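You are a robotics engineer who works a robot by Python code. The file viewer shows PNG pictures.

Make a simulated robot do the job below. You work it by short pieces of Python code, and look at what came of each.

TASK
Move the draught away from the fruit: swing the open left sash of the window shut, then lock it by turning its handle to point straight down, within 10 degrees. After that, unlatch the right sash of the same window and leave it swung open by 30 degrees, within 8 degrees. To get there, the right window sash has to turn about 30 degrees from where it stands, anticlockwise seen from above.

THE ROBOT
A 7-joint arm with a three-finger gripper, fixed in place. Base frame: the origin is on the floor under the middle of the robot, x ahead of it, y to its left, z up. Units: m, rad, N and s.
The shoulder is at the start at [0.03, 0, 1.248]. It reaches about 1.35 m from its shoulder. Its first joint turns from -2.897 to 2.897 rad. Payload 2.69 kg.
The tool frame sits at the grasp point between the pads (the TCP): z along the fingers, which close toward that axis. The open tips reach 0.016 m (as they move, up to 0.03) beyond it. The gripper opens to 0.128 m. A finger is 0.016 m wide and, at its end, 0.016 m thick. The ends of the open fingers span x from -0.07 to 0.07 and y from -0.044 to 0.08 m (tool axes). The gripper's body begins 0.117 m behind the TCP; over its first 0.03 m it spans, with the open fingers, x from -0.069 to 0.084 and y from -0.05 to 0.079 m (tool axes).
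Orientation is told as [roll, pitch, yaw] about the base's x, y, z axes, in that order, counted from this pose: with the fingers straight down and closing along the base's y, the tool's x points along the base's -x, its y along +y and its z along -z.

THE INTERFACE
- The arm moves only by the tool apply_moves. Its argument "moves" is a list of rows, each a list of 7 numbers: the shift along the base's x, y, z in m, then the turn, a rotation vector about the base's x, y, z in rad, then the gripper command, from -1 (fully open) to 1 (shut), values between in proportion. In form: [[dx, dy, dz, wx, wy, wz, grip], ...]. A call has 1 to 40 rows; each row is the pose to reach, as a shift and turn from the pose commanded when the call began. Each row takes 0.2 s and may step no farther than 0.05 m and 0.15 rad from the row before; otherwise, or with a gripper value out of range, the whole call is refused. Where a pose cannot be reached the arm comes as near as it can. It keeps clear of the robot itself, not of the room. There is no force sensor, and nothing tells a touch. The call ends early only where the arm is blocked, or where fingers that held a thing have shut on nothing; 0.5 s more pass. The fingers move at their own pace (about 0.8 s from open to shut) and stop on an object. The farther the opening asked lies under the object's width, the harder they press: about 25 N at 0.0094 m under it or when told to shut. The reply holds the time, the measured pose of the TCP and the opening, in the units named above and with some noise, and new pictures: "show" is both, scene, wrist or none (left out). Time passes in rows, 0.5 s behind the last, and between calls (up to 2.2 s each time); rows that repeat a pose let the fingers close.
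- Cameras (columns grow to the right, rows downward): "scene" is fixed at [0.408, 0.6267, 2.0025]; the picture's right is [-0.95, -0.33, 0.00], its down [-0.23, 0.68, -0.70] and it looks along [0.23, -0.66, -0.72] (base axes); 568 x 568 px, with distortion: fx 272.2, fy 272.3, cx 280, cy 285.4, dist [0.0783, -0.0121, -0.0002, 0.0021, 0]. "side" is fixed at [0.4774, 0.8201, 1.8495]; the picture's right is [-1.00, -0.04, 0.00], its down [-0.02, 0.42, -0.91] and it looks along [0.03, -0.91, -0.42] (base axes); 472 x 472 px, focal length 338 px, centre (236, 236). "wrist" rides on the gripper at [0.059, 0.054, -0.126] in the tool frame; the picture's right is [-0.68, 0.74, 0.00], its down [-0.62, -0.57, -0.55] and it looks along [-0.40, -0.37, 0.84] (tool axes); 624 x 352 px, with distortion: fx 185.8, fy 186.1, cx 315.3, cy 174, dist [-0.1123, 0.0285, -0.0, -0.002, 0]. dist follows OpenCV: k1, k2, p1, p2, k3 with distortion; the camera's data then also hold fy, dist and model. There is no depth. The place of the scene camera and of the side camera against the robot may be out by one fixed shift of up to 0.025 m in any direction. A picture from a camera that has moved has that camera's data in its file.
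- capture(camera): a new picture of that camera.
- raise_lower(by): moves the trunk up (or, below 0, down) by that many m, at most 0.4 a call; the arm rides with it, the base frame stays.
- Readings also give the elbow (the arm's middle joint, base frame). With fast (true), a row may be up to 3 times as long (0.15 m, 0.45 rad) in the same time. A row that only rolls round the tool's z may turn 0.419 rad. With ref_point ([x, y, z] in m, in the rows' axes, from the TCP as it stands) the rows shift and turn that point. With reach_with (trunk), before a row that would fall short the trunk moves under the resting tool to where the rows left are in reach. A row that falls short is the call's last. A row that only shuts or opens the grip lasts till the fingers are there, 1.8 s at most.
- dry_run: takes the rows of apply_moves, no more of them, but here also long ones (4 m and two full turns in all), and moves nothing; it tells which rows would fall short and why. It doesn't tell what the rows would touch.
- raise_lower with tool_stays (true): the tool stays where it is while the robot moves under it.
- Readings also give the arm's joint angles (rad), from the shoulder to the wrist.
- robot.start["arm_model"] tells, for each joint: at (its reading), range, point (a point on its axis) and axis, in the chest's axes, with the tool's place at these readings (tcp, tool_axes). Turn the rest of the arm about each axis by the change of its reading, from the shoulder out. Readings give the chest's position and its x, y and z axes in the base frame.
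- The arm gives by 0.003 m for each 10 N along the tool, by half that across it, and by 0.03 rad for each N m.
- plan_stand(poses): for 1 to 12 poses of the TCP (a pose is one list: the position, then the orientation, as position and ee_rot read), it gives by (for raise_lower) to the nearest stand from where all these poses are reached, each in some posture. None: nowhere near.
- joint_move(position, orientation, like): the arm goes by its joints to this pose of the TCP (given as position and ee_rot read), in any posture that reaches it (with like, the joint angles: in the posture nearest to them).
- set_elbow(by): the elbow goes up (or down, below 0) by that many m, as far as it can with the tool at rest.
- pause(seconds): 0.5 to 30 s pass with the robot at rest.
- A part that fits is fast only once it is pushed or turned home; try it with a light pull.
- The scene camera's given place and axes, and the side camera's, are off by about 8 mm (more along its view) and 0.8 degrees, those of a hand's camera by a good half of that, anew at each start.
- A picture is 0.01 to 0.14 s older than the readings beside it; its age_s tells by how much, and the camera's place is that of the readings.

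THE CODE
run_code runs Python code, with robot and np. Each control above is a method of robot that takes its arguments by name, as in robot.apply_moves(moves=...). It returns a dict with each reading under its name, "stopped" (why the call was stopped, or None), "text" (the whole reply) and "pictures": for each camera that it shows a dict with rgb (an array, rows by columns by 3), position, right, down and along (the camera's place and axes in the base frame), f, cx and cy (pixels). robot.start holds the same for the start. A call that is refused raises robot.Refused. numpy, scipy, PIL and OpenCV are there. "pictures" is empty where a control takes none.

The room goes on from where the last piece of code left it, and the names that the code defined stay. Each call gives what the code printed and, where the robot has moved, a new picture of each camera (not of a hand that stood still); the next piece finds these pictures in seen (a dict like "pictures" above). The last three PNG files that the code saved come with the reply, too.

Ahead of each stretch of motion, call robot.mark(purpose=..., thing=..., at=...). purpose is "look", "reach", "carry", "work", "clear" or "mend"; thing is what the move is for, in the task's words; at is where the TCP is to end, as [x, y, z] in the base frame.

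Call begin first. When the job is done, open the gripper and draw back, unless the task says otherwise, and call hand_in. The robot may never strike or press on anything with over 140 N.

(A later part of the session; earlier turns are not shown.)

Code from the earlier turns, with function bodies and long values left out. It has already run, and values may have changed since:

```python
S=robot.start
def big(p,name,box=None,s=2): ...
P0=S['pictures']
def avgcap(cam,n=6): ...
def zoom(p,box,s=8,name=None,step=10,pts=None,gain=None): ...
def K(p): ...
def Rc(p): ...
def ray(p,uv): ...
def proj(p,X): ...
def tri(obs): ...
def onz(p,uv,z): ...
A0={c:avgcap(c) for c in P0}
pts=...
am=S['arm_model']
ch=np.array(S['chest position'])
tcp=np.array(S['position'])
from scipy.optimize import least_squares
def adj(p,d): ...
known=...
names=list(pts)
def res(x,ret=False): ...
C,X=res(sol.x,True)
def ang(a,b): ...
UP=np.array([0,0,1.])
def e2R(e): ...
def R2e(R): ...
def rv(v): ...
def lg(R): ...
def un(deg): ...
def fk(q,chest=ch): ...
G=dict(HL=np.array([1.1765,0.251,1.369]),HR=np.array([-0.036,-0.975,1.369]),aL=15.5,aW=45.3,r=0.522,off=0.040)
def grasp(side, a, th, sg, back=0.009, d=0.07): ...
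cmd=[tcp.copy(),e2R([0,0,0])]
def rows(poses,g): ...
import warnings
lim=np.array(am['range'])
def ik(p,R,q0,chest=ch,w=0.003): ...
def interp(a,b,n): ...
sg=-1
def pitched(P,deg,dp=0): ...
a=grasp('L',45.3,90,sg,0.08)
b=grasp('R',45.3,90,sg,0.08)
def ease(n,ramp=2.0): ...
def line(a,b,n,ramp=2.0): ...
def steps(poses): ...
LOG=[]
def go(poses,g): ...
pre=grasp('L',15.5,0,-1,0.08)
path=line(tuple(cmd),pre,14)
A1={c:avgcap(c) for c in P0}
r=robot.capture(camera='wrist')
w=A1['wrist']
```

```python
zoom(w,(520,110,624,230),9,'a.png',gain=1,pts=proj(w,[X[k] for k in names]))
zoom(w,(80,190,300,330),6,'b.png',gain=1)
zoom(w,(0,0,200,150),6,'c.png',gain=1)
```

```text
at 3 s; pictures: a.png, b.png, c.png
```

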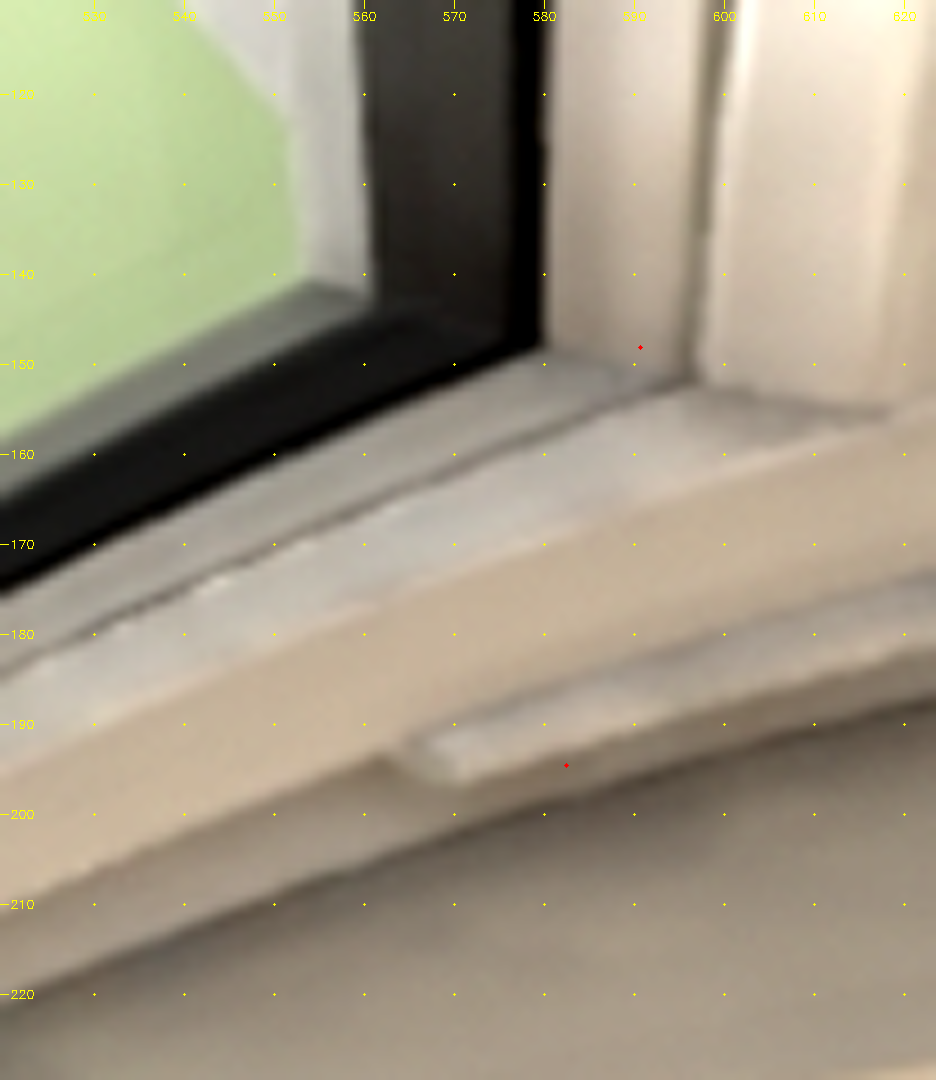

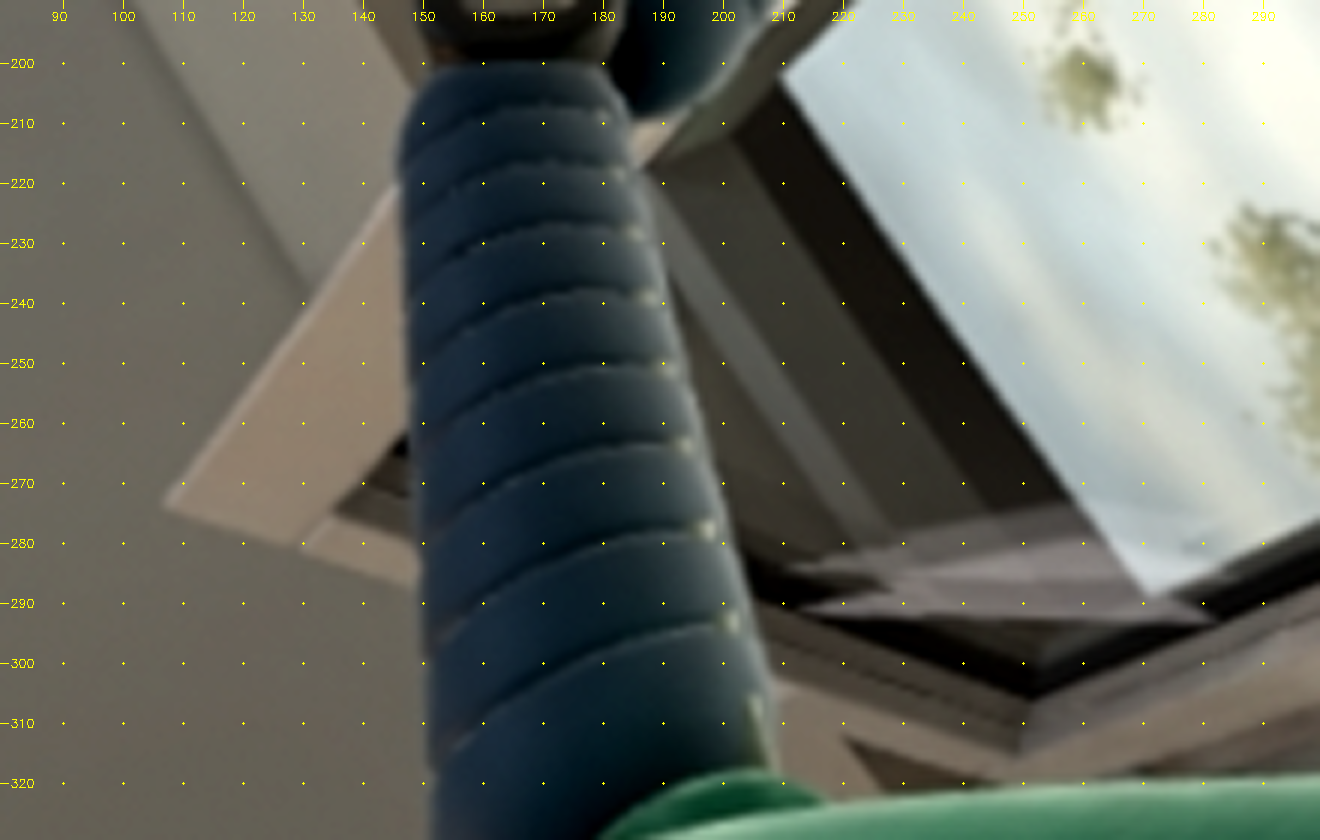

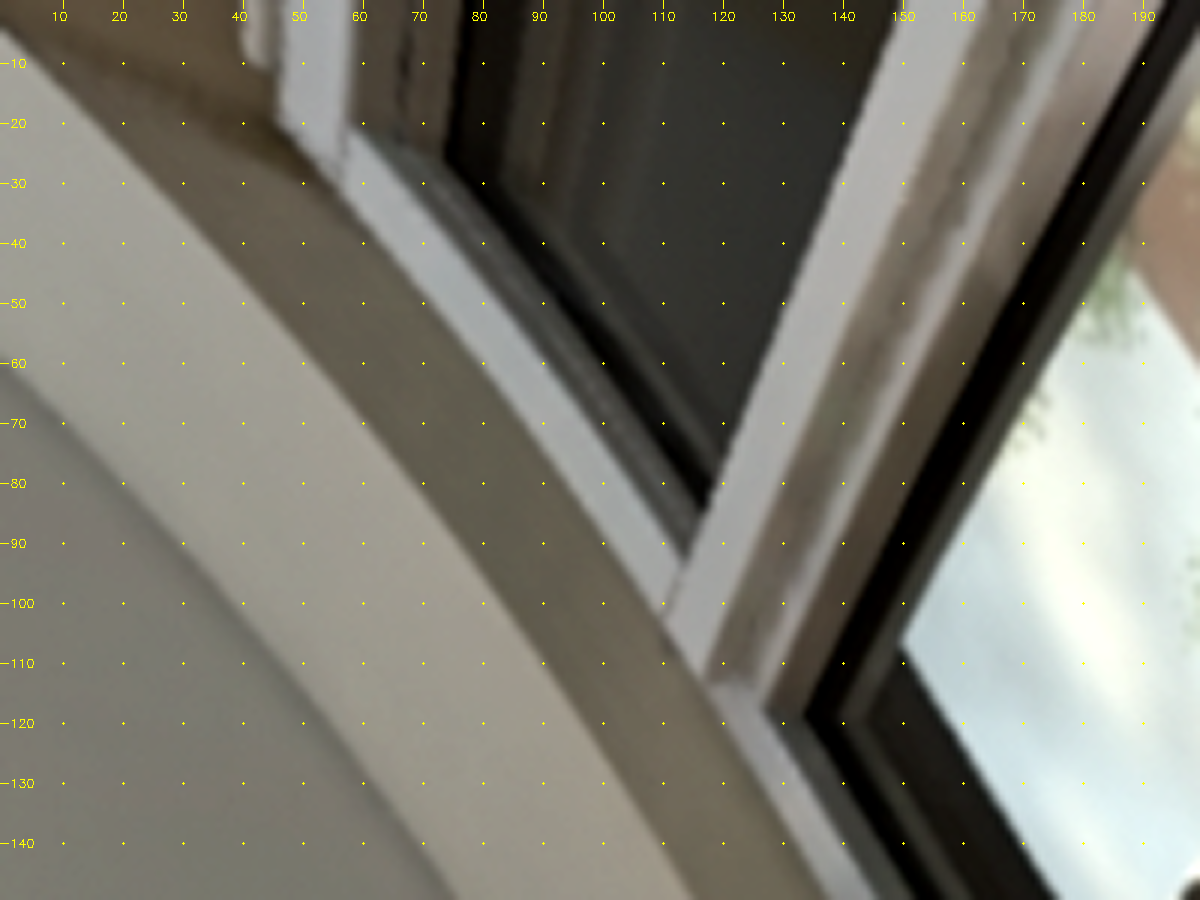

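```python
PR=dict(hx=(1.1765,1),hy=(0.251,1),aW=(45.3,10),D=(1.735,1),oL=(29.8,10),s0=(0.009,.01),s1=(0.553,.1),t0=(-0.002,.01),w=(0.06,.02),z0=(0.972,.1),z1=(2.17,.3),tg=(-0.04,.02),wg=(0.06,.02),
 hb0=(0.025,.02),hb1=(0.107,.02),dsh=(0,0.002),zh=(1.369,.1),off=(0.04,.02),ln=(0.12,.02),rw=(0.014,.01),rh=(0.033,.01),rt=(0.009,.003),oR=(30,30),oLc=(0,5),thL=(90,30),thR=(90,30))
def mpt(m,side,o,name):
    s0,s1,t0,w,z0,z1,tg,wg=[m[k] for k in('s0','s1','t0','w','z0','z1','tg','wg')];sh=s1-w/2+m['dsh'];zh=m['zh'];tr=t0+m['rt']
    thL=np.radians(m['thL']);thR=np.radians(m['thR'])
    L={'FB':(s1,t0,z0),'FT':(s1,t0,z1),'HB':(s0,t0,z0),'HT':(s0,t0,z1),'iFB':(s1-w,t0,z0+w),'iFT':(s1-w,t0,z1-w),'iHB':(s0+w,t0,z0+w),'iHT':(s0+w,t0,z1-w),
     'gHB':(s0+wg,tg,z0+wg),'gHT':(s0+wg,tg,z1-wg),'gFB':(s1-wg,tg,z0+wg),'gFT':(s1-wg,tg,z1-wg),'h0':(0,0,z0+m['hb0']),'h1':(0,0,z0+m['hb1']),'h2':(0,0,z1-m['hb1']),'h3':(0,0,z1-m['hb0']),
     'hub':(sh,m['off'],zh),'hubtop':(sh,m['off']+0.008,zh),'tipH':(sh-m['ln'],m['off'],zh),'tipD':(sh,m['off'],zh-m['ln']),
     'tipL':(sh-m['ln']*np.cos(thL),m['off'],zh-m['ln']*np.sin(thL)),'tipR':(sh-m['ln']*np.sin(thR),m['off'],zh-m['ln']*np.cos(thR)),
     'rTH':(sh-m['rw'],tr,zh+m['rh']),'rTF':(sh+m['rw'],tr,zh+m['rh']),'rBH':(sh-m['rw'],tr,zh-m['rh']),'rBF':(sh+m['rw'],tr,zh-m['rh'])}
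    s,t,z=L[name] if isinstance(name,str) else name
    if isinstance(o,str): o=m[o]
    H=np.array([m['hx'],m['hy'],0])
    if side=='L': u,n=un(m['aW']-o); return H-s*u+t*n+z*UP
    H=H-m['D']*un(m['aW'])[0];u,n=un(m['aW']+o);return H+s*u+t*n+z*UP
V={'scene':A0['scene'],'side':A0['side'],'w0':A0['wrist'],'w1':A1['wrist']}
OBS=[]
def ob(side,o,name,sig=1,**kw):
    for v,uv in kw.items(): OBS.append((side,o,name,{'wrist':'w0'}.get(v,v),np.array(uv,float),sig))
for k,(s_,nm) in dict(L_tip=('L','tipH'),L_hub=('L','hub'),L_corner=('L','FB'),L_inner=('L','iFB'),L_roseTL=('L','rTH'),L_roseTR=('L','rTF'),R_tip=('R','tipD'),R_hub=('R','hub'),R_cornerL=('R','FB'),R_cornerR=('R','HB'),R_innerR=('R','iHB'),R_innerL=('R','iFB'),R_gasketR=('R','gHB'),L_hcorner=('L','HB'),L_hgasket=('L','gHB'),L_hingeTop=('L','h1'),L_hingeBot=('L','h0'),R_hingeTop=('R','h1'),R_hingeBot=('R','h0')).items():
    ob(s_,'oL' if s_=='L' else 0,nm,2 if nm=='hub' else 0.7,**pts[k])
for nm,uv in dict(tipH=(346.8,156.2),hub=(277,85),rTH=(272,108),rTF=(257,93),rBH=(309.8,68.3),rBF=(293.5,51.5),gHB=(580,148),h1=(567.5,193.5),iHB=(620.5,155),FT=(106.5,273.5),iFT=(134.3,274.7),gHT=(251.3,306),iHT=(249.5,315.5)).items(): ob('L','oL',nm,1.5 if nm in('hub','h1','iHB') else 0.8,w1=uv)
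for nm,uv in dict(HT=(46.3,19.8),iHT=(57.7,20),gHT=(73.5,26.3),FT=(116.7,112.5),iFT=(113.7,93)).items(): ob('R',0,nm,1,w1=uv)
ob('R',0,'iHT',0.7,side=(352.5,15));ob('R',0,'gHT',0.7,side=(344.7,16))
def toolpose(p):
    # tool pose from a wrist picture's camera pose
    Rtc=e2R(S['ee_rot']).T@Rc(P0['wrist']);ptc=e2R(S['ee_rot']).T@(P0['wrist']['position']-tcp)
    R=Rc(p)@Rtc.T;return p['position']-R@ptc,R
def ftips(p,rad=0.072,z=0.014):
    t,R=toolpose(p);return [t+R@np.array([-rad*np.sin(a),rad*np.cos(a),z]) for a in (0,2.0944,-2.0944)]
print(toolpose(A1['wrist'])[0],R2e(toolpose(A1['wrist'])[1]))
KN=[(Y,{'wrist':'w0'}.get(c,c),np.array(uv),2 if c=='wrist' else 0.8) for Y,o in known for c,uv in o.items()]
f1=ftips(A1['wrist'])
KN+=[(f1[0],'scene',np.array((224.6,326.8)),.8),(f1[1],'scene',np.array((195.6,301.8)),.8),(f1[2],'scene',np.array((241.8,303.6)),.8),(f1[1],'side',np.array((96,304.7)),1),(f1[2],'side',np.array((156.8,296.7)),1)]
def adjc(p,d):
    R=Rc(p);return adj(p,np.r_[R@d[:3],R@d[3:]])
def fit(verbose=True):
    global M,CV,WM
    pk=list(PR);wv=[v for v in V if v[0]=='w'];n=len(pk)
    p0=np.array([PR[k][0] for k in pk]);ps=np.array([PR[k][1] for k in pk])
    def un_(x):
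        m=dict(zip(pk,x[:n]));y=x[n:];sh=np.r_[y[18:21],0,0,0]
        cv={'scene':adj(V['scene'],y[:6]+sh),'side':adj(V['side'],y[6:12]+sh)}
        for i,v in enumerate(wv): cv[v]=adjc(V[v],y[12:18]+y[21+6*i:27+6*i])
        return m,cv,y
    sg_=np.r_[[.007]*3,[.01]*3,[.007]*3,[.01]*3,[.0035]*3,[.0055]*3,[.012]*3,np.tile([.001]*3+[.002]*3,len(wv))]
    def errs(m,cv):
        L=[(mpt(m,s,o,nm),v,uv,sg) for s,o,nm,v,uv,sg in OBS]+KN;E=np.zeros((len(L),2))
        for v in cv:
            I=[i for i,l in enumerate(L) if l[1]==v]
            if I: E[I]=proj(cv[v],[L[i][0] for i in I])-np.array([L[i][2] for i in I])
        return E,np.array([l[3] for l in L])
    def f(x):
        m,cv,y=un_(x);E,s=errs(m,cv);return np.r_[(E/s[:,None]).ravel(),(x[:n]-p0)/ps,y/sg_]
    so=least_squares(f,np.r_[p0,np.zeros(len(sg_))],loss='soft_l1',x_scale='jac')
    M,CV,y=un_(so.x);WM=y[12:18];cov=np.linalg.inv(so.jac.T@so.jac);sd_=np.sqrt(np.diag(cov))
    print('cost',so.cost,{k:(round(float(M[k]),4),round(float(s),4)) for k,s in zip(pk,sd_)})
    if verbose:
        print(y.reshape(-1,3));E,s=errs(M,CV)
        for l,e in zip([o[:4] for o in OBS]+[k[1] for k in KN],E):
            if np.abs(e).max()>1.2: print(l,np.round(e,1))
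fit()
for a in (('L','oL'),('L',0),('R',0)): print(a,mpt(M,*a,'hub'))
```

```text
Traceback (most recent call last):
  File "code12", line 22, in <module>
    ob(s_,'oL' if s_=='L' else 0,nm,2 if nm=='hub' else 0.7,**pts[k])
    ~~^^^^^^^^^^^^^^^^^^^^^^^^^^^^^^^^^^^^^^^^^^^^^^^^^^^^^^^^^^^^^^^
TypeError: ob() got multiple values for argument 'side'
at 3 s; pictures: none, as the robot has not moved
```

```python
OBS=[]
def ob(sash,o,name,sig=1,**kw):
    for v,uv in kw.items(): OBS.append((sash,o,name,{'wrist':'w0'}.get(v,v),np.array(uv,float),sig))
for k,(s_,nm) in dict(L_tip=('L','tipH'),L_hub=('L','hub'),L_corner=('L','FB'),L_inner=('L','iFB'),L_roseTL=('L','rTH'),L_roseTR=('L','rTF'),R_tip=('R','tipD'),R_hub=('R','hub'),R_cornerL=('R','FB'),R_cornerR=('R','HB'),R_innerR=('R','iHB'),R_innerL=('R','iFB'),R_gasketR=('R','gHB'),L_hcorner=('L','HB'),L_hgasket=('L','gHB'),L_hingeTop=('L','h1'),L_hingeBot=('L','h0'),R_hingeTop=('R','h1'),R_hingeBot=('R','h0')).items():
    ob(s_,'oL' if s_=='L' else 0,nm,2 if nm=='hub' else 0.7,**pts[k])
for nm,uv in dict(tipH=(346.8,156.2),hub=(277,85),rTH=(272,108),rTF=(257,93),rBH=(309.8,68.3),rBF=(293.5,51.5),gHB=(580,148),h1=(567.5,193.5),iHB=(620.5,155),FT=(106.5,273.5),iFT=(134.3,274.7),gHT=(251.3,306),iHT=(249.5,315.5)).items(): ob('L','oL',nm,1.5 if nm in('hub','h1','iHB') else 0.8,w1=uv)
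for nm,uv in dict(HT=(46.3,19.8),iHT=(57.7,20),gHT=(73.5,26.3),FT=(116.7,112.5),iFT=(113.7,93)).items(): ob('R',0,nm,1,w1=uv)
ob('R',0,'iHT',0.7,side=(352.5,15));ob('R',0,'gHT',0.7,side=(344.7,16))
def toolpose(p):
    Rtc=e2R(S['ee_rot']).T@Rc(P0['wrist']);ptc=e2R(S['ee_rot']).T@(P0['wrist']['position']-tcp)
    R=Rc(p)@Rtc.T;return p['position']-R@ptc,R
def ftips(p,rad=0.072,z=0.014):
    t,R=toolpose(p);return [t+R@np.array([-rad*np.sin(a),rad*np.cos(a),z]) for a in (0,2.0944,-2.0944)]
print(toolpose(A1['wrist'])[0],R2e(toolpose(A1['wrist'])[1]))
KN=[(Y,{'wrist':'w0'}.get(c,c),np.array(uv),2 if c=='wrist' else 0.8) for Y,o in known for c,uv in o.items()]
f1=ftips(A1['wrist'])
KN+=[(f1[0],'scene',np.array((224.6,326.8)),.8),(f1[1],'scene',np.array((195.6,301.8)),.8),(f1[2],'scene',np.array((241.8,303.6)),.8),(f1[1],'side',np.array((96,304.7)),1),(f1[2],'side',np.array((156.8,296.7)),1)]
def adjc(p,d):
    R=Rc(p);return adj(p,np.r_[R@d[:3],R@d[3:]])
def fit(verbose=True):
    global M,CV,WM
    pk=list(PR);wv=[v for v in V if v[0]=='w'];n=len(pk)
    p0=np.array([PR[k][0] for k in pk]);ps=np.array([PR[k][1] for k in pk])
    def un_(x):
        m=dict(zip(pk,x[:n]));y=x[n:];sh=np.r_[y[18:21],0,0,0]
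        cv={'scene':adj(V['scene'],y[:6]+sh),'side':adj(V['side'],y[6:12]+sh)}
        for i,v in enumerate(wv): cv[v]=adjc(V[v],y[12:18]+y[21+6*i:27+6*i])
        return m,cv,y
    sg_=np.r_[[.007]*3,[.01]*3,[.007]*3,[.01]*3,[.0035]*3,[.0055]*3,[.012]*3,np.tile([.001]*3+[.002]*3,len(wv))]
    def errs(m,cv):
        L=[(mpt(m,s,o,nm),v,uv,sg) for s,o,nm,v,uv,sg in OBS]+KN;E=np.zeros((len(L),2))
        for v in cv:
            I=[i for i,l in enumerate(L) if l[1]==v]
            if I: E[I]=proj(cv[v],[L[i][0] for i in I])-np.array([L[i][2] for i in I])
        return E,np.array([l[3] for l in L])
    def f(x):
        m,cv,y=un_(x);E,s=errs(m,cv);return np.r_[(E/s[:,None]).ravel(),(x[:n]-p0)/ps,y/sg_]
    so=least_squares(f,np.r_[p0,np.zeros(len(sg_))],loss='soft_l1',x_scale='jac')
    M,CV,y=un_(so.x);WM=y[12:18];cov=np.linalg.inv(so.jac.T@so.jac);sd_=np.sqrt(np.diag(cov))
    print('cost',so.cost,{k:(round(float(M[k]),4),round(float(s),4)) for k,s in zip(pk,sd_)})
    if verbose:
        print(y.reshape(-1,3));E,s=errs(M,CV)
        for l,e in zip([o[:4] for o in OBS]+[k[1] for k in KN],E):
            if np.abs(e).max()>1.2: print(l,np.round(e,1))
fit()
for a in (('L','oL'),('L',0),('R',0)): print(a,mpt(M,*a,'hub'))
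print(fk(np.array(LOG[-1]['joint angles']),np.array(LOG[-1]['chest position']))[0],cmd[0])
```

```text
[0.7092 0.2459 1.3766] [-1.5731 -0.0021  0.2765]
cost 36.885598248964186 {'hx': (1.1778, 0.0053), 'hy': (0.2506, 0.0024), 'aW': (45.1735, 0.1509), 'D': (1.7161, 0.0122), 'oL': (29.9504, 0.1876), 's0': (0.0028, 0.0041), 's1': (0.5509, 0.005), 't0': (-0.005, 0.0026), 'w': (0.0595, 0.0013), 'z0': (0.9716, 0.004), 'z1': (2.1559, 0.0054), 'tg': (-0.0393, 0.0029), 'wg': (0.0622, 0.0029), 'hb0': (0.0342, 0.0036), 'hb1': (0.1168, 0.0036), 'dsh': (-0.0001, 0.0011), 'zh': (1.3672, 0.0014), 'off': (0.0348, 0.003), 'ln': (0.121, 0.0013), 'rw': (0.0129, 0.0004), 'rh': (0.0338, 0.0006), 'rt': (0.0081, 0.0018), 'oR': (30.0, 30.0), 'oLc': (-0.0, 5.0), 'thL': (90.0, 30.0), 'thR': (90.0, 30.0)}
[[ 0.0029 -0.0048 -0.0175]
 [ 0.0089  0.0075  0.0143]
 [-0.0056  0.0023  0.0041]
 [-0.0028  0.0052 -0.0074]
 [-0.0002 -0.0007 -0.0065]
 [-0.0083  0.0006  0.0036]
 [-0.0053 -0.0059 -0.0126]
 [-0.0002  0.0002  0.0002]
 [-0.0007  0.001   0.0004]
 [ 0.0002 -0.0002 -0.0005]
 [ 0.0001 -0.0009 -0.    ]]
('R', 0, 'tipD', 'w0') [-1.5  0.2]
('R', 0, 'hub', 'w0') [3.  0.8]
('L', 'oL', 'h1', 'w1') [1.2 1. ]
('L', 'oL', 'iHB', 'w1') [-3.3  0.8]
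w0 [-1.9  1.2]
('L', 'oL') [0.6659 0.1474 1.3672]
('L', 0) [ 0.7858 -0.0944  1.3672]
('R', 0) [ 0.3106 -0.5725  1.3672]
[0.7097 0.2477 1.3772] [0.7089 0.2458 1.3745]
at 3 s; pictures: none, as the robot has not moved
```

```python
def setG():
    H=np.array([M['hx'],M['hy'],M['zh']]);G.update(HL=H,HR=H-M['D']*un(M['aW'])[0],aW=M['aW'],aL=M['aW']-M['oL'],r=M['s1']-M['w']/2+M['dsh'],off=M['off'])
setG()
cmd[0]=cmd[0]+np.array([0.0008,0.0012,0.002])  # bias of the noisy start reading
g0=grasp('L',G['aL'],0,-1)
path=line(tuple(cmd),g0,5,1)+[g0]
robot.mark(purpose='reach',thing='handle of the left sash',at=[float(v) for v in g0[0]])
r=go(path,[-1]*5+[1])
```

```text
time: 6.0
position: [0.7319, 0.1742, 1.3739]
ee_rot: [-1.574, 0.0, 0.267]
opening: 0.0267
joint angles: [-0.614, 0.492, 0.248, 1.527, -1.346, 1.838, 0.724]
elbow: [0.3139, 0.2029, 1.665]
joints allow a turn about the tool's z of: [2.269, -3.665]
trunk travel left (down, up): [-0.195, 0.155]
chest position: [-0.0002, 0.0009, 1.2477]
chest axes: [[1.0, 0.0004, -0.0002], [-0.0004, 1.0, -0.0001], [0.0002, 0.0001, 1.0]]
stopped None err [ 0.0008 -0.0002  0.0012] [-0.0031 -0.0008  0.0013]
at 6 s; pictures: scene, wrist, side
```

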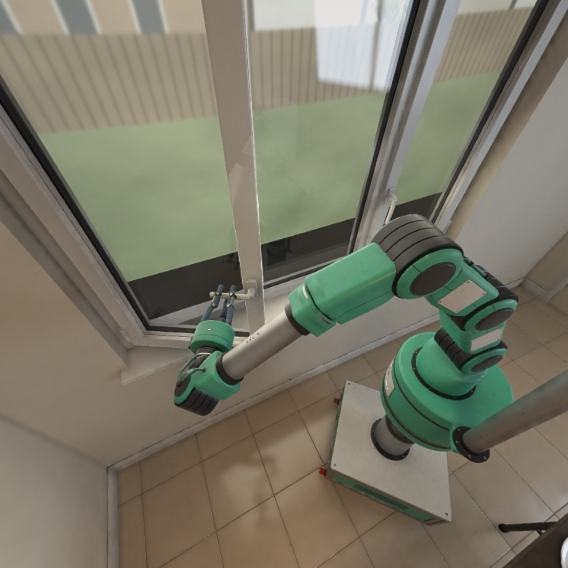

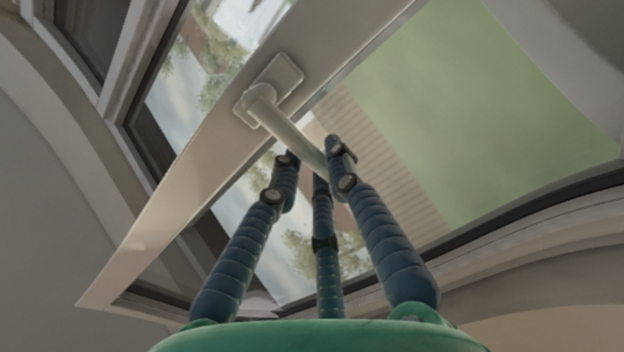

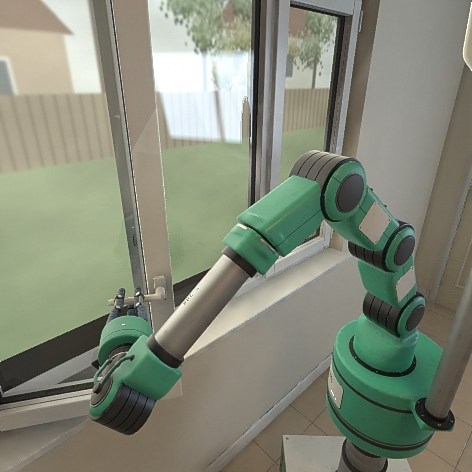

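```python
A2={c:avgcap(c) for c in P0}
w=adjc(A2['wrist'],WM)
NM=['FB','FT','HB','HT','iFB','iFT','iHB','iHT','gHB','gHT','h0','h1','h2','h3','hub','tipH','rTH','rTF','rBH','rBF']
Y=[mpt(M,'L','oL',n) for n in NM]
zoom(w,(220,40,375,200),7,'a.png',gain=1,pts=proj(w,Y))
zoom(A2['scene'],(170,270,280,360),9,'b.png',gain=1,pts=proj(CV['scene'],Y))
zoom(A2['side'],(70,265,190,365),9,'c.png',gain=1,pts=proj(CV['side'],Y))
```

```text
Traceback (most recent call last):
  File "code15", line 6, in <module>
    zoom(w,(220,40,375,200),7,'a.png',gain=1,pts=proj(w,Y))
    ~~~~^^^^^^^^^^^^^^^^^^^^^^^^^^^^^^^^^^^^^^^^^^^^^^^^^^^
  File "code2", line 24, in zoom
    cv2.circle(im,(int((q[0]-x0+0.5)*s),int((q[1]-y0+0.5)*s)),2,(255,0,0),-1)
    ~~~~~~~~~~^^^^^^^^^^^^^^^^^^^^^^^^^^^^^^^^^^^^^^^^^^^^^^^^^^^^^^^^^^^^^^^
cv2.error: OpenCV(4.12.0) :-1: error: (-5:Bad argument) in function 'circle'
> Overload resolution failed:
>  - Can't parse 'center'. Sequence item with index 0 has a wrong type
>  - Can't parse 'center'. Sequence item with index 0 has a wrong type
at 6 s; pictures: none, as the robot has not moved
```

```python
def pj(p,Y): return np.clip(proj(p,Y),-2000,2000)
zoom(w,(220,40,375,200),7,'a.png',gain=1,pts=pj(w,Y))
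zoom(A2['scene'],(170,270,280,360),9,'b.png',gain=1,pts=pj(CV['scene'],Y))
zoom(A2['side'],(70,265,190,365),9,'c.png',gain=1,pts=pj(CV['side'],Y))
```

```text
at 6 s; pictures: a.png, b.png, c.png
```

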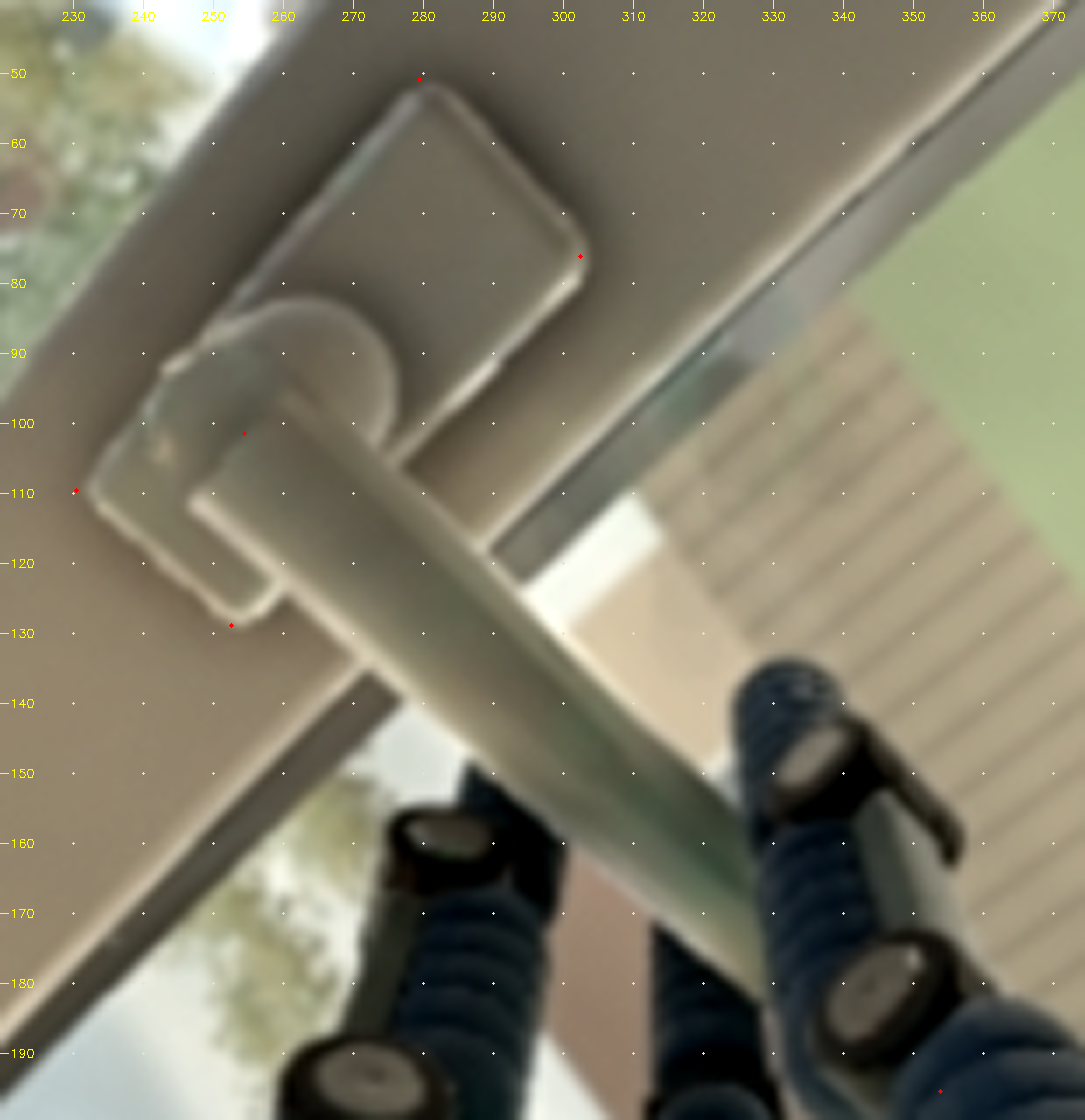

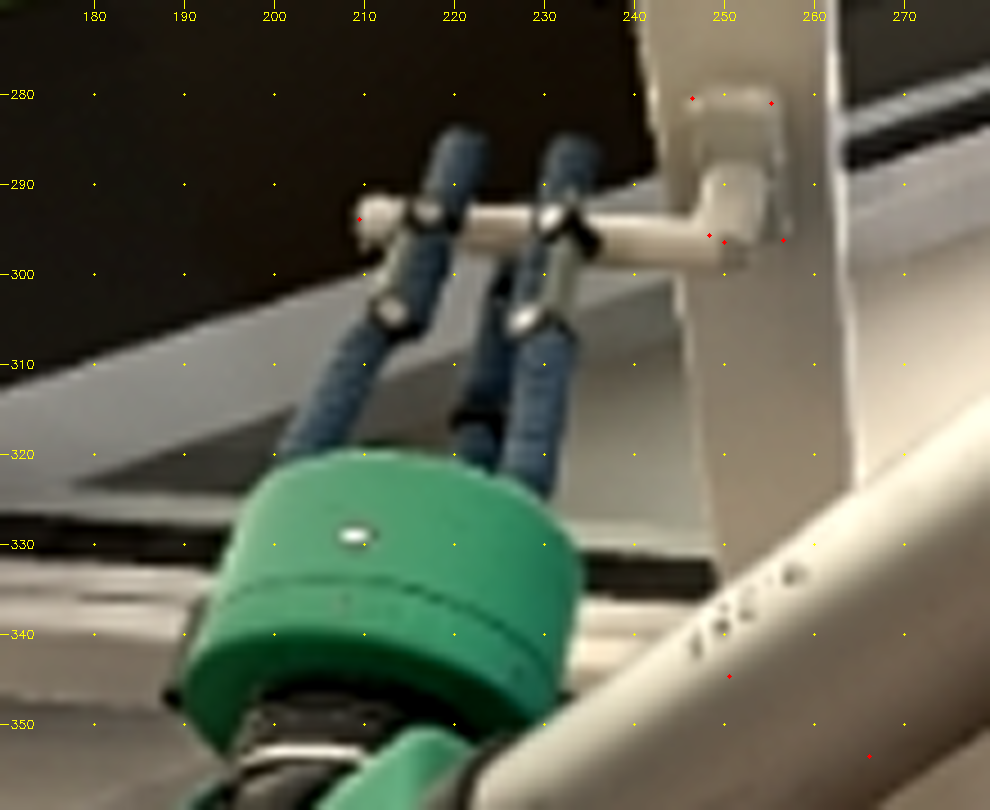

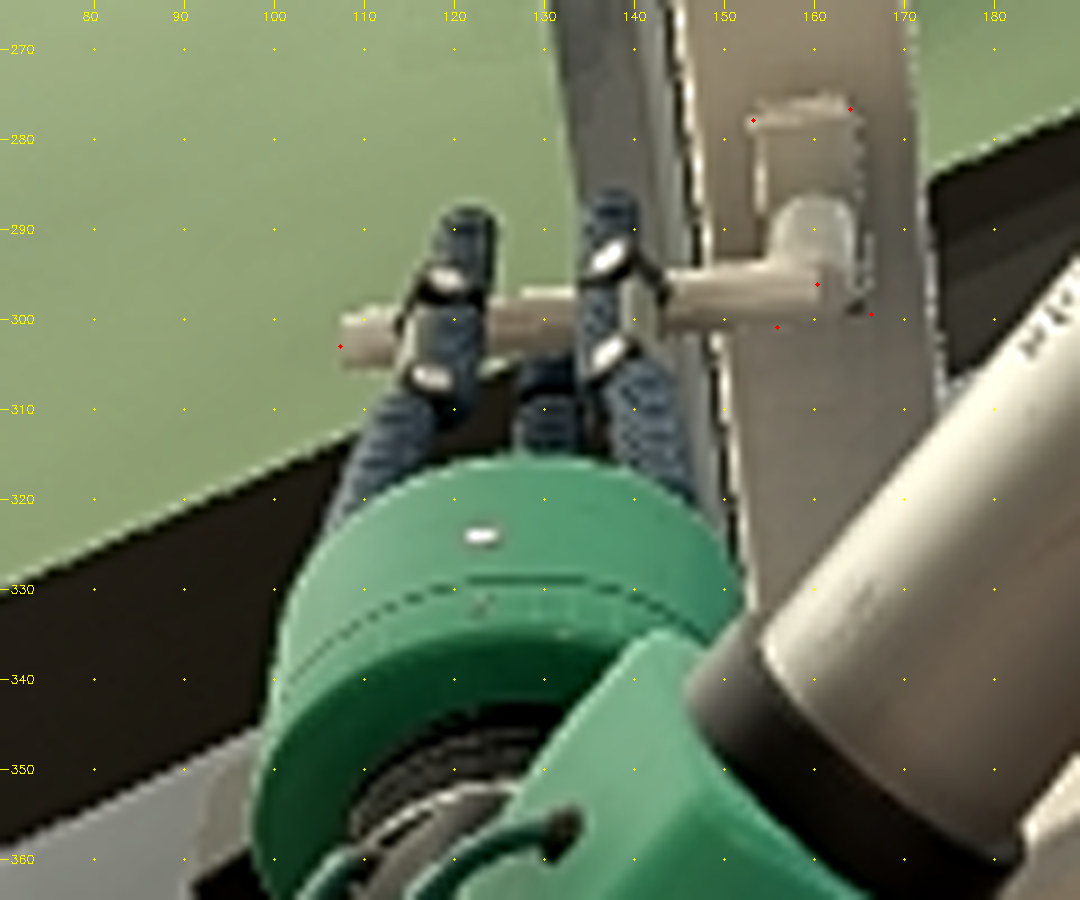

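```python
v=np.array([1,2,3,3,3,3,3,3,3,2.4,1.6,1,0.6,0.4]);t=np.cumsum(v)/v.sum()
aEnd=G['aW']+0.3
path=[grasp('L',G['aL']+(aEnd-G['aL'])*s,0,-1) for s in t];print(steps(path))
robot.mark(purpose='work',thing='left sash',at=[float(v) for v in path[-1][0]])
r=go(path,1)
A3={c:avgcap(c) for c in P0}
w=adjc(A3['wrist'],WM)
Y=[mpt(M,'L',0,n) for n in NM]
zoom(w,(220,40,375,200),7,'a.png',gain=1,pts=pj(w,Y))
zoom(A3['scene'],(180,200,300,330),8,'b.png',gain=1,pts=pj(CV['scene'],Y))
zoom(A3['side'],(70,200,210,365),7,'c.png',gain=1,pts=pj(CV['side'],Y))
```

```text
(np.float64(0.02392328715832769), np.float64(0.05279682543101627))
time: 9.2
position: [0.8289, -0.0417, 1.372]
ee_rot: [-1.572, 0.0, 0.794]
opening: 0.0267
joint angles: [-0.251, 0.218, 0.358, 1.84, -1.997, 1.222, 0.922]
elbow: [0.2701, 0.0623, 1.7226]
joints allow a turn about the tool's z of: [2.094, -3.84]
trunk travel left (down, up): [-0.195, 0.155]
chest position: [-0.0008, 0.0004, 1.2476]
chest axes: [[1.0, 0.0004, 0.0004], [-0.0004, 1.0, 0.0004], [-0.0004, -0.0004, 1.0]]
stopped None err [-0.0013 -0.0014 -0.0007] [-0.0008 -0.0009  0.0003]
at 9 s; pictures: scene, wrist, side, a.png, b.png, c.png
```

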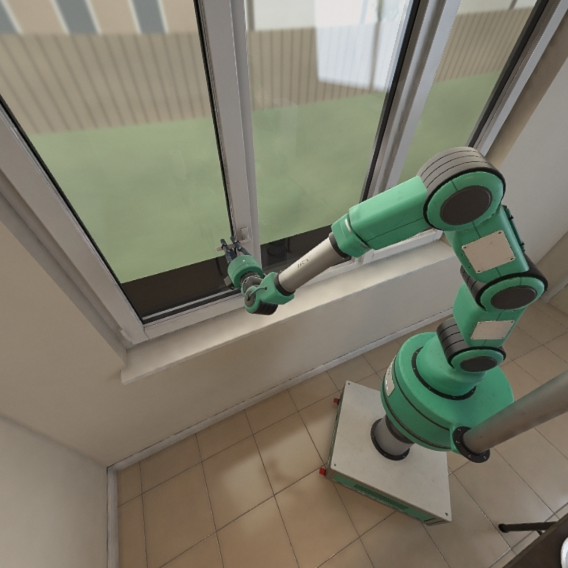

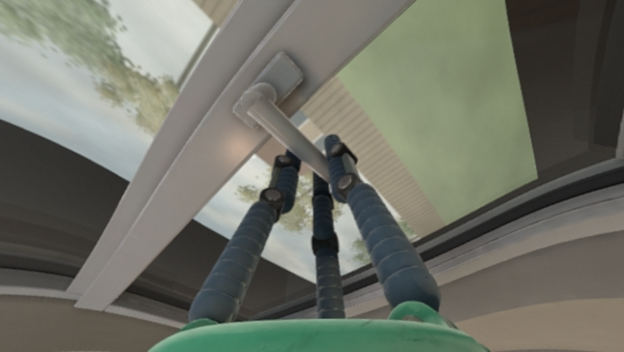

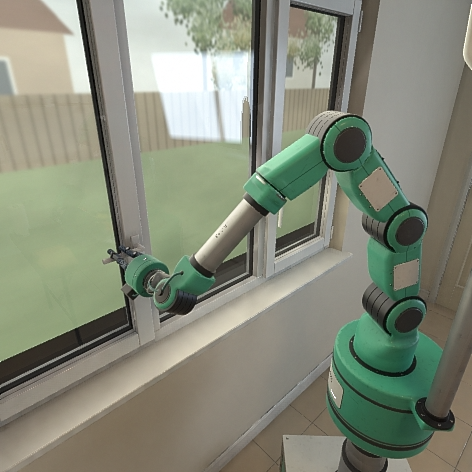

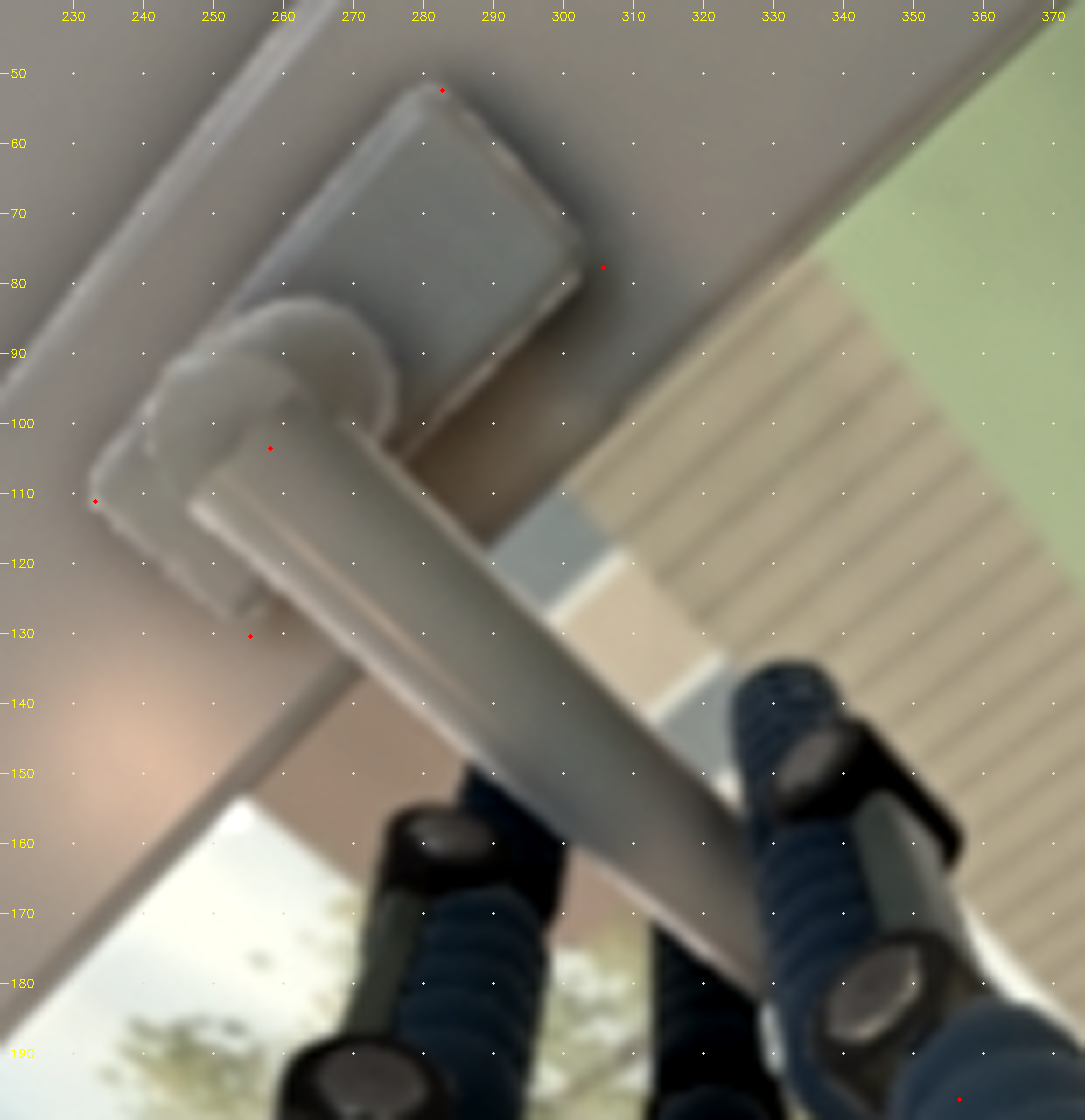

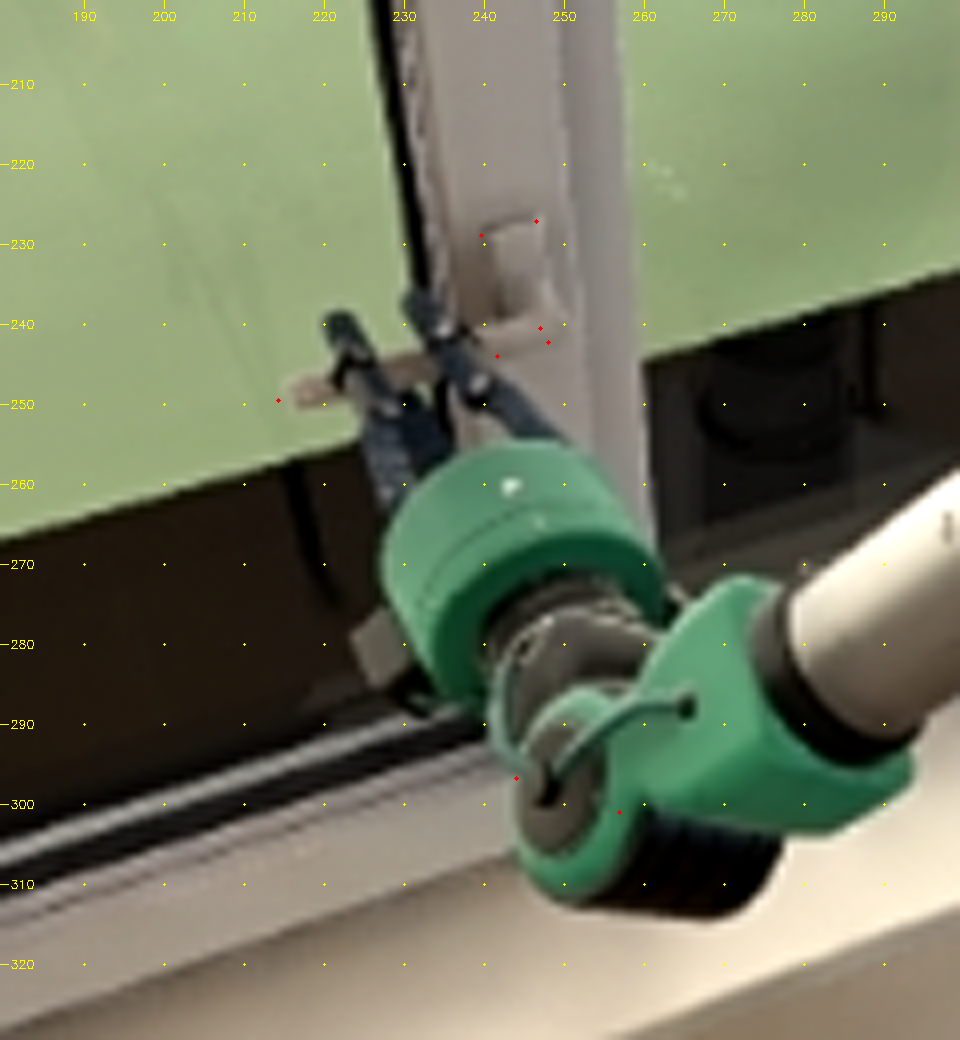

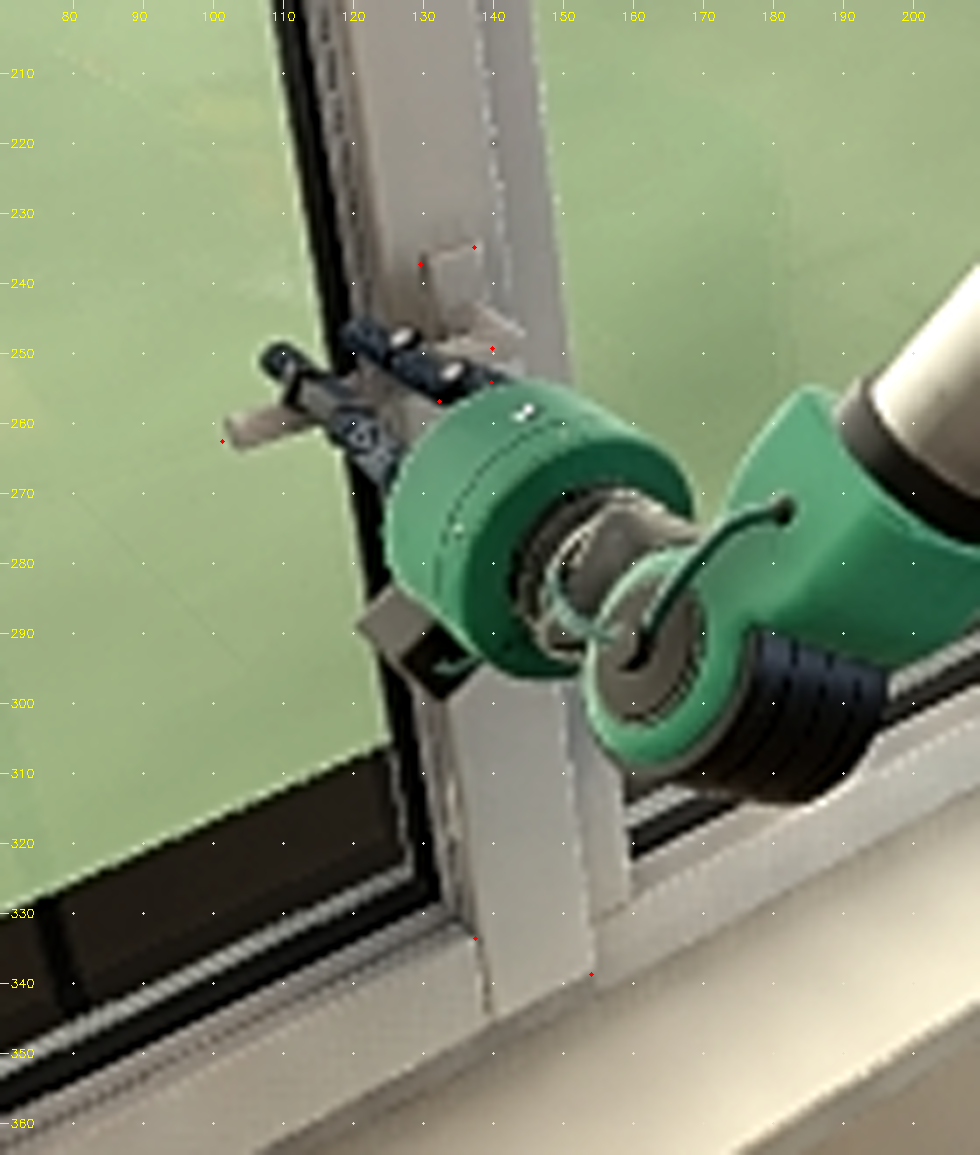

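```python
from scipy.ndimage import map_coordinates, gaussian_filter1d
def gasket_edge(img,cam,side,o,ss,z=None,span=0.016):
    g=img.astype(float).mean(2);out=[]
    z=M['z0']+M['wg']
    for s in ss:
        ts=M['tg']+np.linspace(-span,span,81)
        uv=proj(cam,[mpt(M,side,o,(s,t,z)) for t in ts])
        if uv.min()<2 or uv.max()>g.shape[0]-3: continue
        pr=gaussian_filter1d(map_coordinates(g,[uv[:,1],uv[:,0]],order=3),3,order=1,mode='nearest')
        i=np.argmax(pr);out.append((s,ts[i]-M['tg'],pr[i]))
    return np.array(out)
def closed_check(Aleft):
  for c in ('scene','side'):
    L=gasket_edge(Aleft[c]['rgb'],CV[c],'L',0,np.linspace(0.09,0.46,60));Rr=gasket_edge(A0[c]['rgb'],CV[c],'R',0,np.linspace(0.09,0.42,60))
    pl=np.polyfit(L[:,0],L[:,1],1);pr_=np.polyfit(M['D']-Rr[:,0],Rr[:,1],1)
    base=(Rr[:,1].mean()-pl[1])/(M['D']-Rr[:,0].mean())
    print(c,'left slope deg',np.degrees(pl[0]),'at hinge',pl[1],'rms',np.std(L[:,1]-np.polyval(pl,L[:,0])),'right slope',np.degrees(pr_[0]),'mean',Rr[:,1].mean(),'=> left open deg',np.degrees(pl[0]-base))
closed_check(A3)
print(fk(np.array(LOG[-1]['joint angles']),np.array(LOG[-1]['chest position']))[0],cmd[0],toolpose(A3['wrist'])[0])
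```

```text
scene left slope deg 0.07219725163278956 at hinge 0.000313478068232167 rms 0.000690172778649127 right slope -0.07867140316649718 mean 0.001446666666666668 => left open deg 0.027761539500524037
side left slope deg 0.1565621859574624 at hinge -0.001885436365646768 rms 0.00035908398320811 right slope -0.07764673944942321 mean -0.001066666666666666 => left open deg 0.12445577869501374
[ 0.8284 -0.0419  1.3736] [ 0.8302 -0.0403  1.3727] [ 0.829  -0.0426  1.3738]
at 9 s; pictures: none, as the robot has not moved
```

```python
u,n=un(G['aW'])
ts=ease(13)
def sh(P,d): return P[0]+d,P[1]
dL=-0.0018*u-0.0015*n
path=[sh(grasp('L',aEnd,90*s,-1),dL*min(1,(i+1)/2)) for i,s in enumerate(ts)];print(steps(path))
robot.mark(purpose='work',thing='handle of the left sash',at=[float(v) for v in path[-1][0]])
r=go(path,1)
A4={c:avgcap(c) for c in P0}
w=adjc(A4['wrist'],WM)
Y=[mpt(M,'L',0,n_) for n_ in NM+['tipD']]
zoom(w,(210,40,375,200),7,'a.png',gain=1,pts=pj(w,Y))
zoom(A4['scene'],(180,200,300,330),8,'b.png',gain=1,pts=pj(CV['scene'],Y))
zoom(A4['side'],(70,200,210,365),7,'c.png',gain=1,pts=pj(CV['side'],Y))
closed_check(A4)
```

```text
(np.float64(0.010018266932612017), np.float64(0.14279966607226355))
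time: 12.1
position: [0.787, -0.0856, 1.2976]
ee_rot: [-1.509, 1.542, 0.866]
opening: 0.0272
joint angles: [-0.192, 0.267, 0.339, 2.004, -2.117, 1.272, -0.419]
elbow: [0.2919, 0.0486, 1.7164]
joints allow a turn about the tool's z of: [3.491, -2.443]
trunk travel left (down, up): [-0.195, 0.155]
chest position: [0.0, 0.0013, 1.2477]
chest axes: [[1.0, 0.0004, -0.0003], [-0.0004, 1.0, -0.0005], [0.0003, 0.0005, 1.0]]
stopped None err [0.0022 0.003  0.0004] [ 0.0218 -0.0188  0.0105]
scene left slope deg 0.013302165912651709 at hinge 0.00039615418697385986 rms 0.0006269749310284954 right slope -0.07867140316649718 mean 0.001446666666666668 => left open deg -0.027891568478490943
side left slope deg 0.1552806400969649 at hinge -0.0020487067780814118 rms 0.0003958698701163233 right slope -0.07764673944942321 mean -0.001066666666666666 => left open deg 0.11677191193516644
at 12 s; pictures: scene, wrist, side, a.png, b.png, c.png
```

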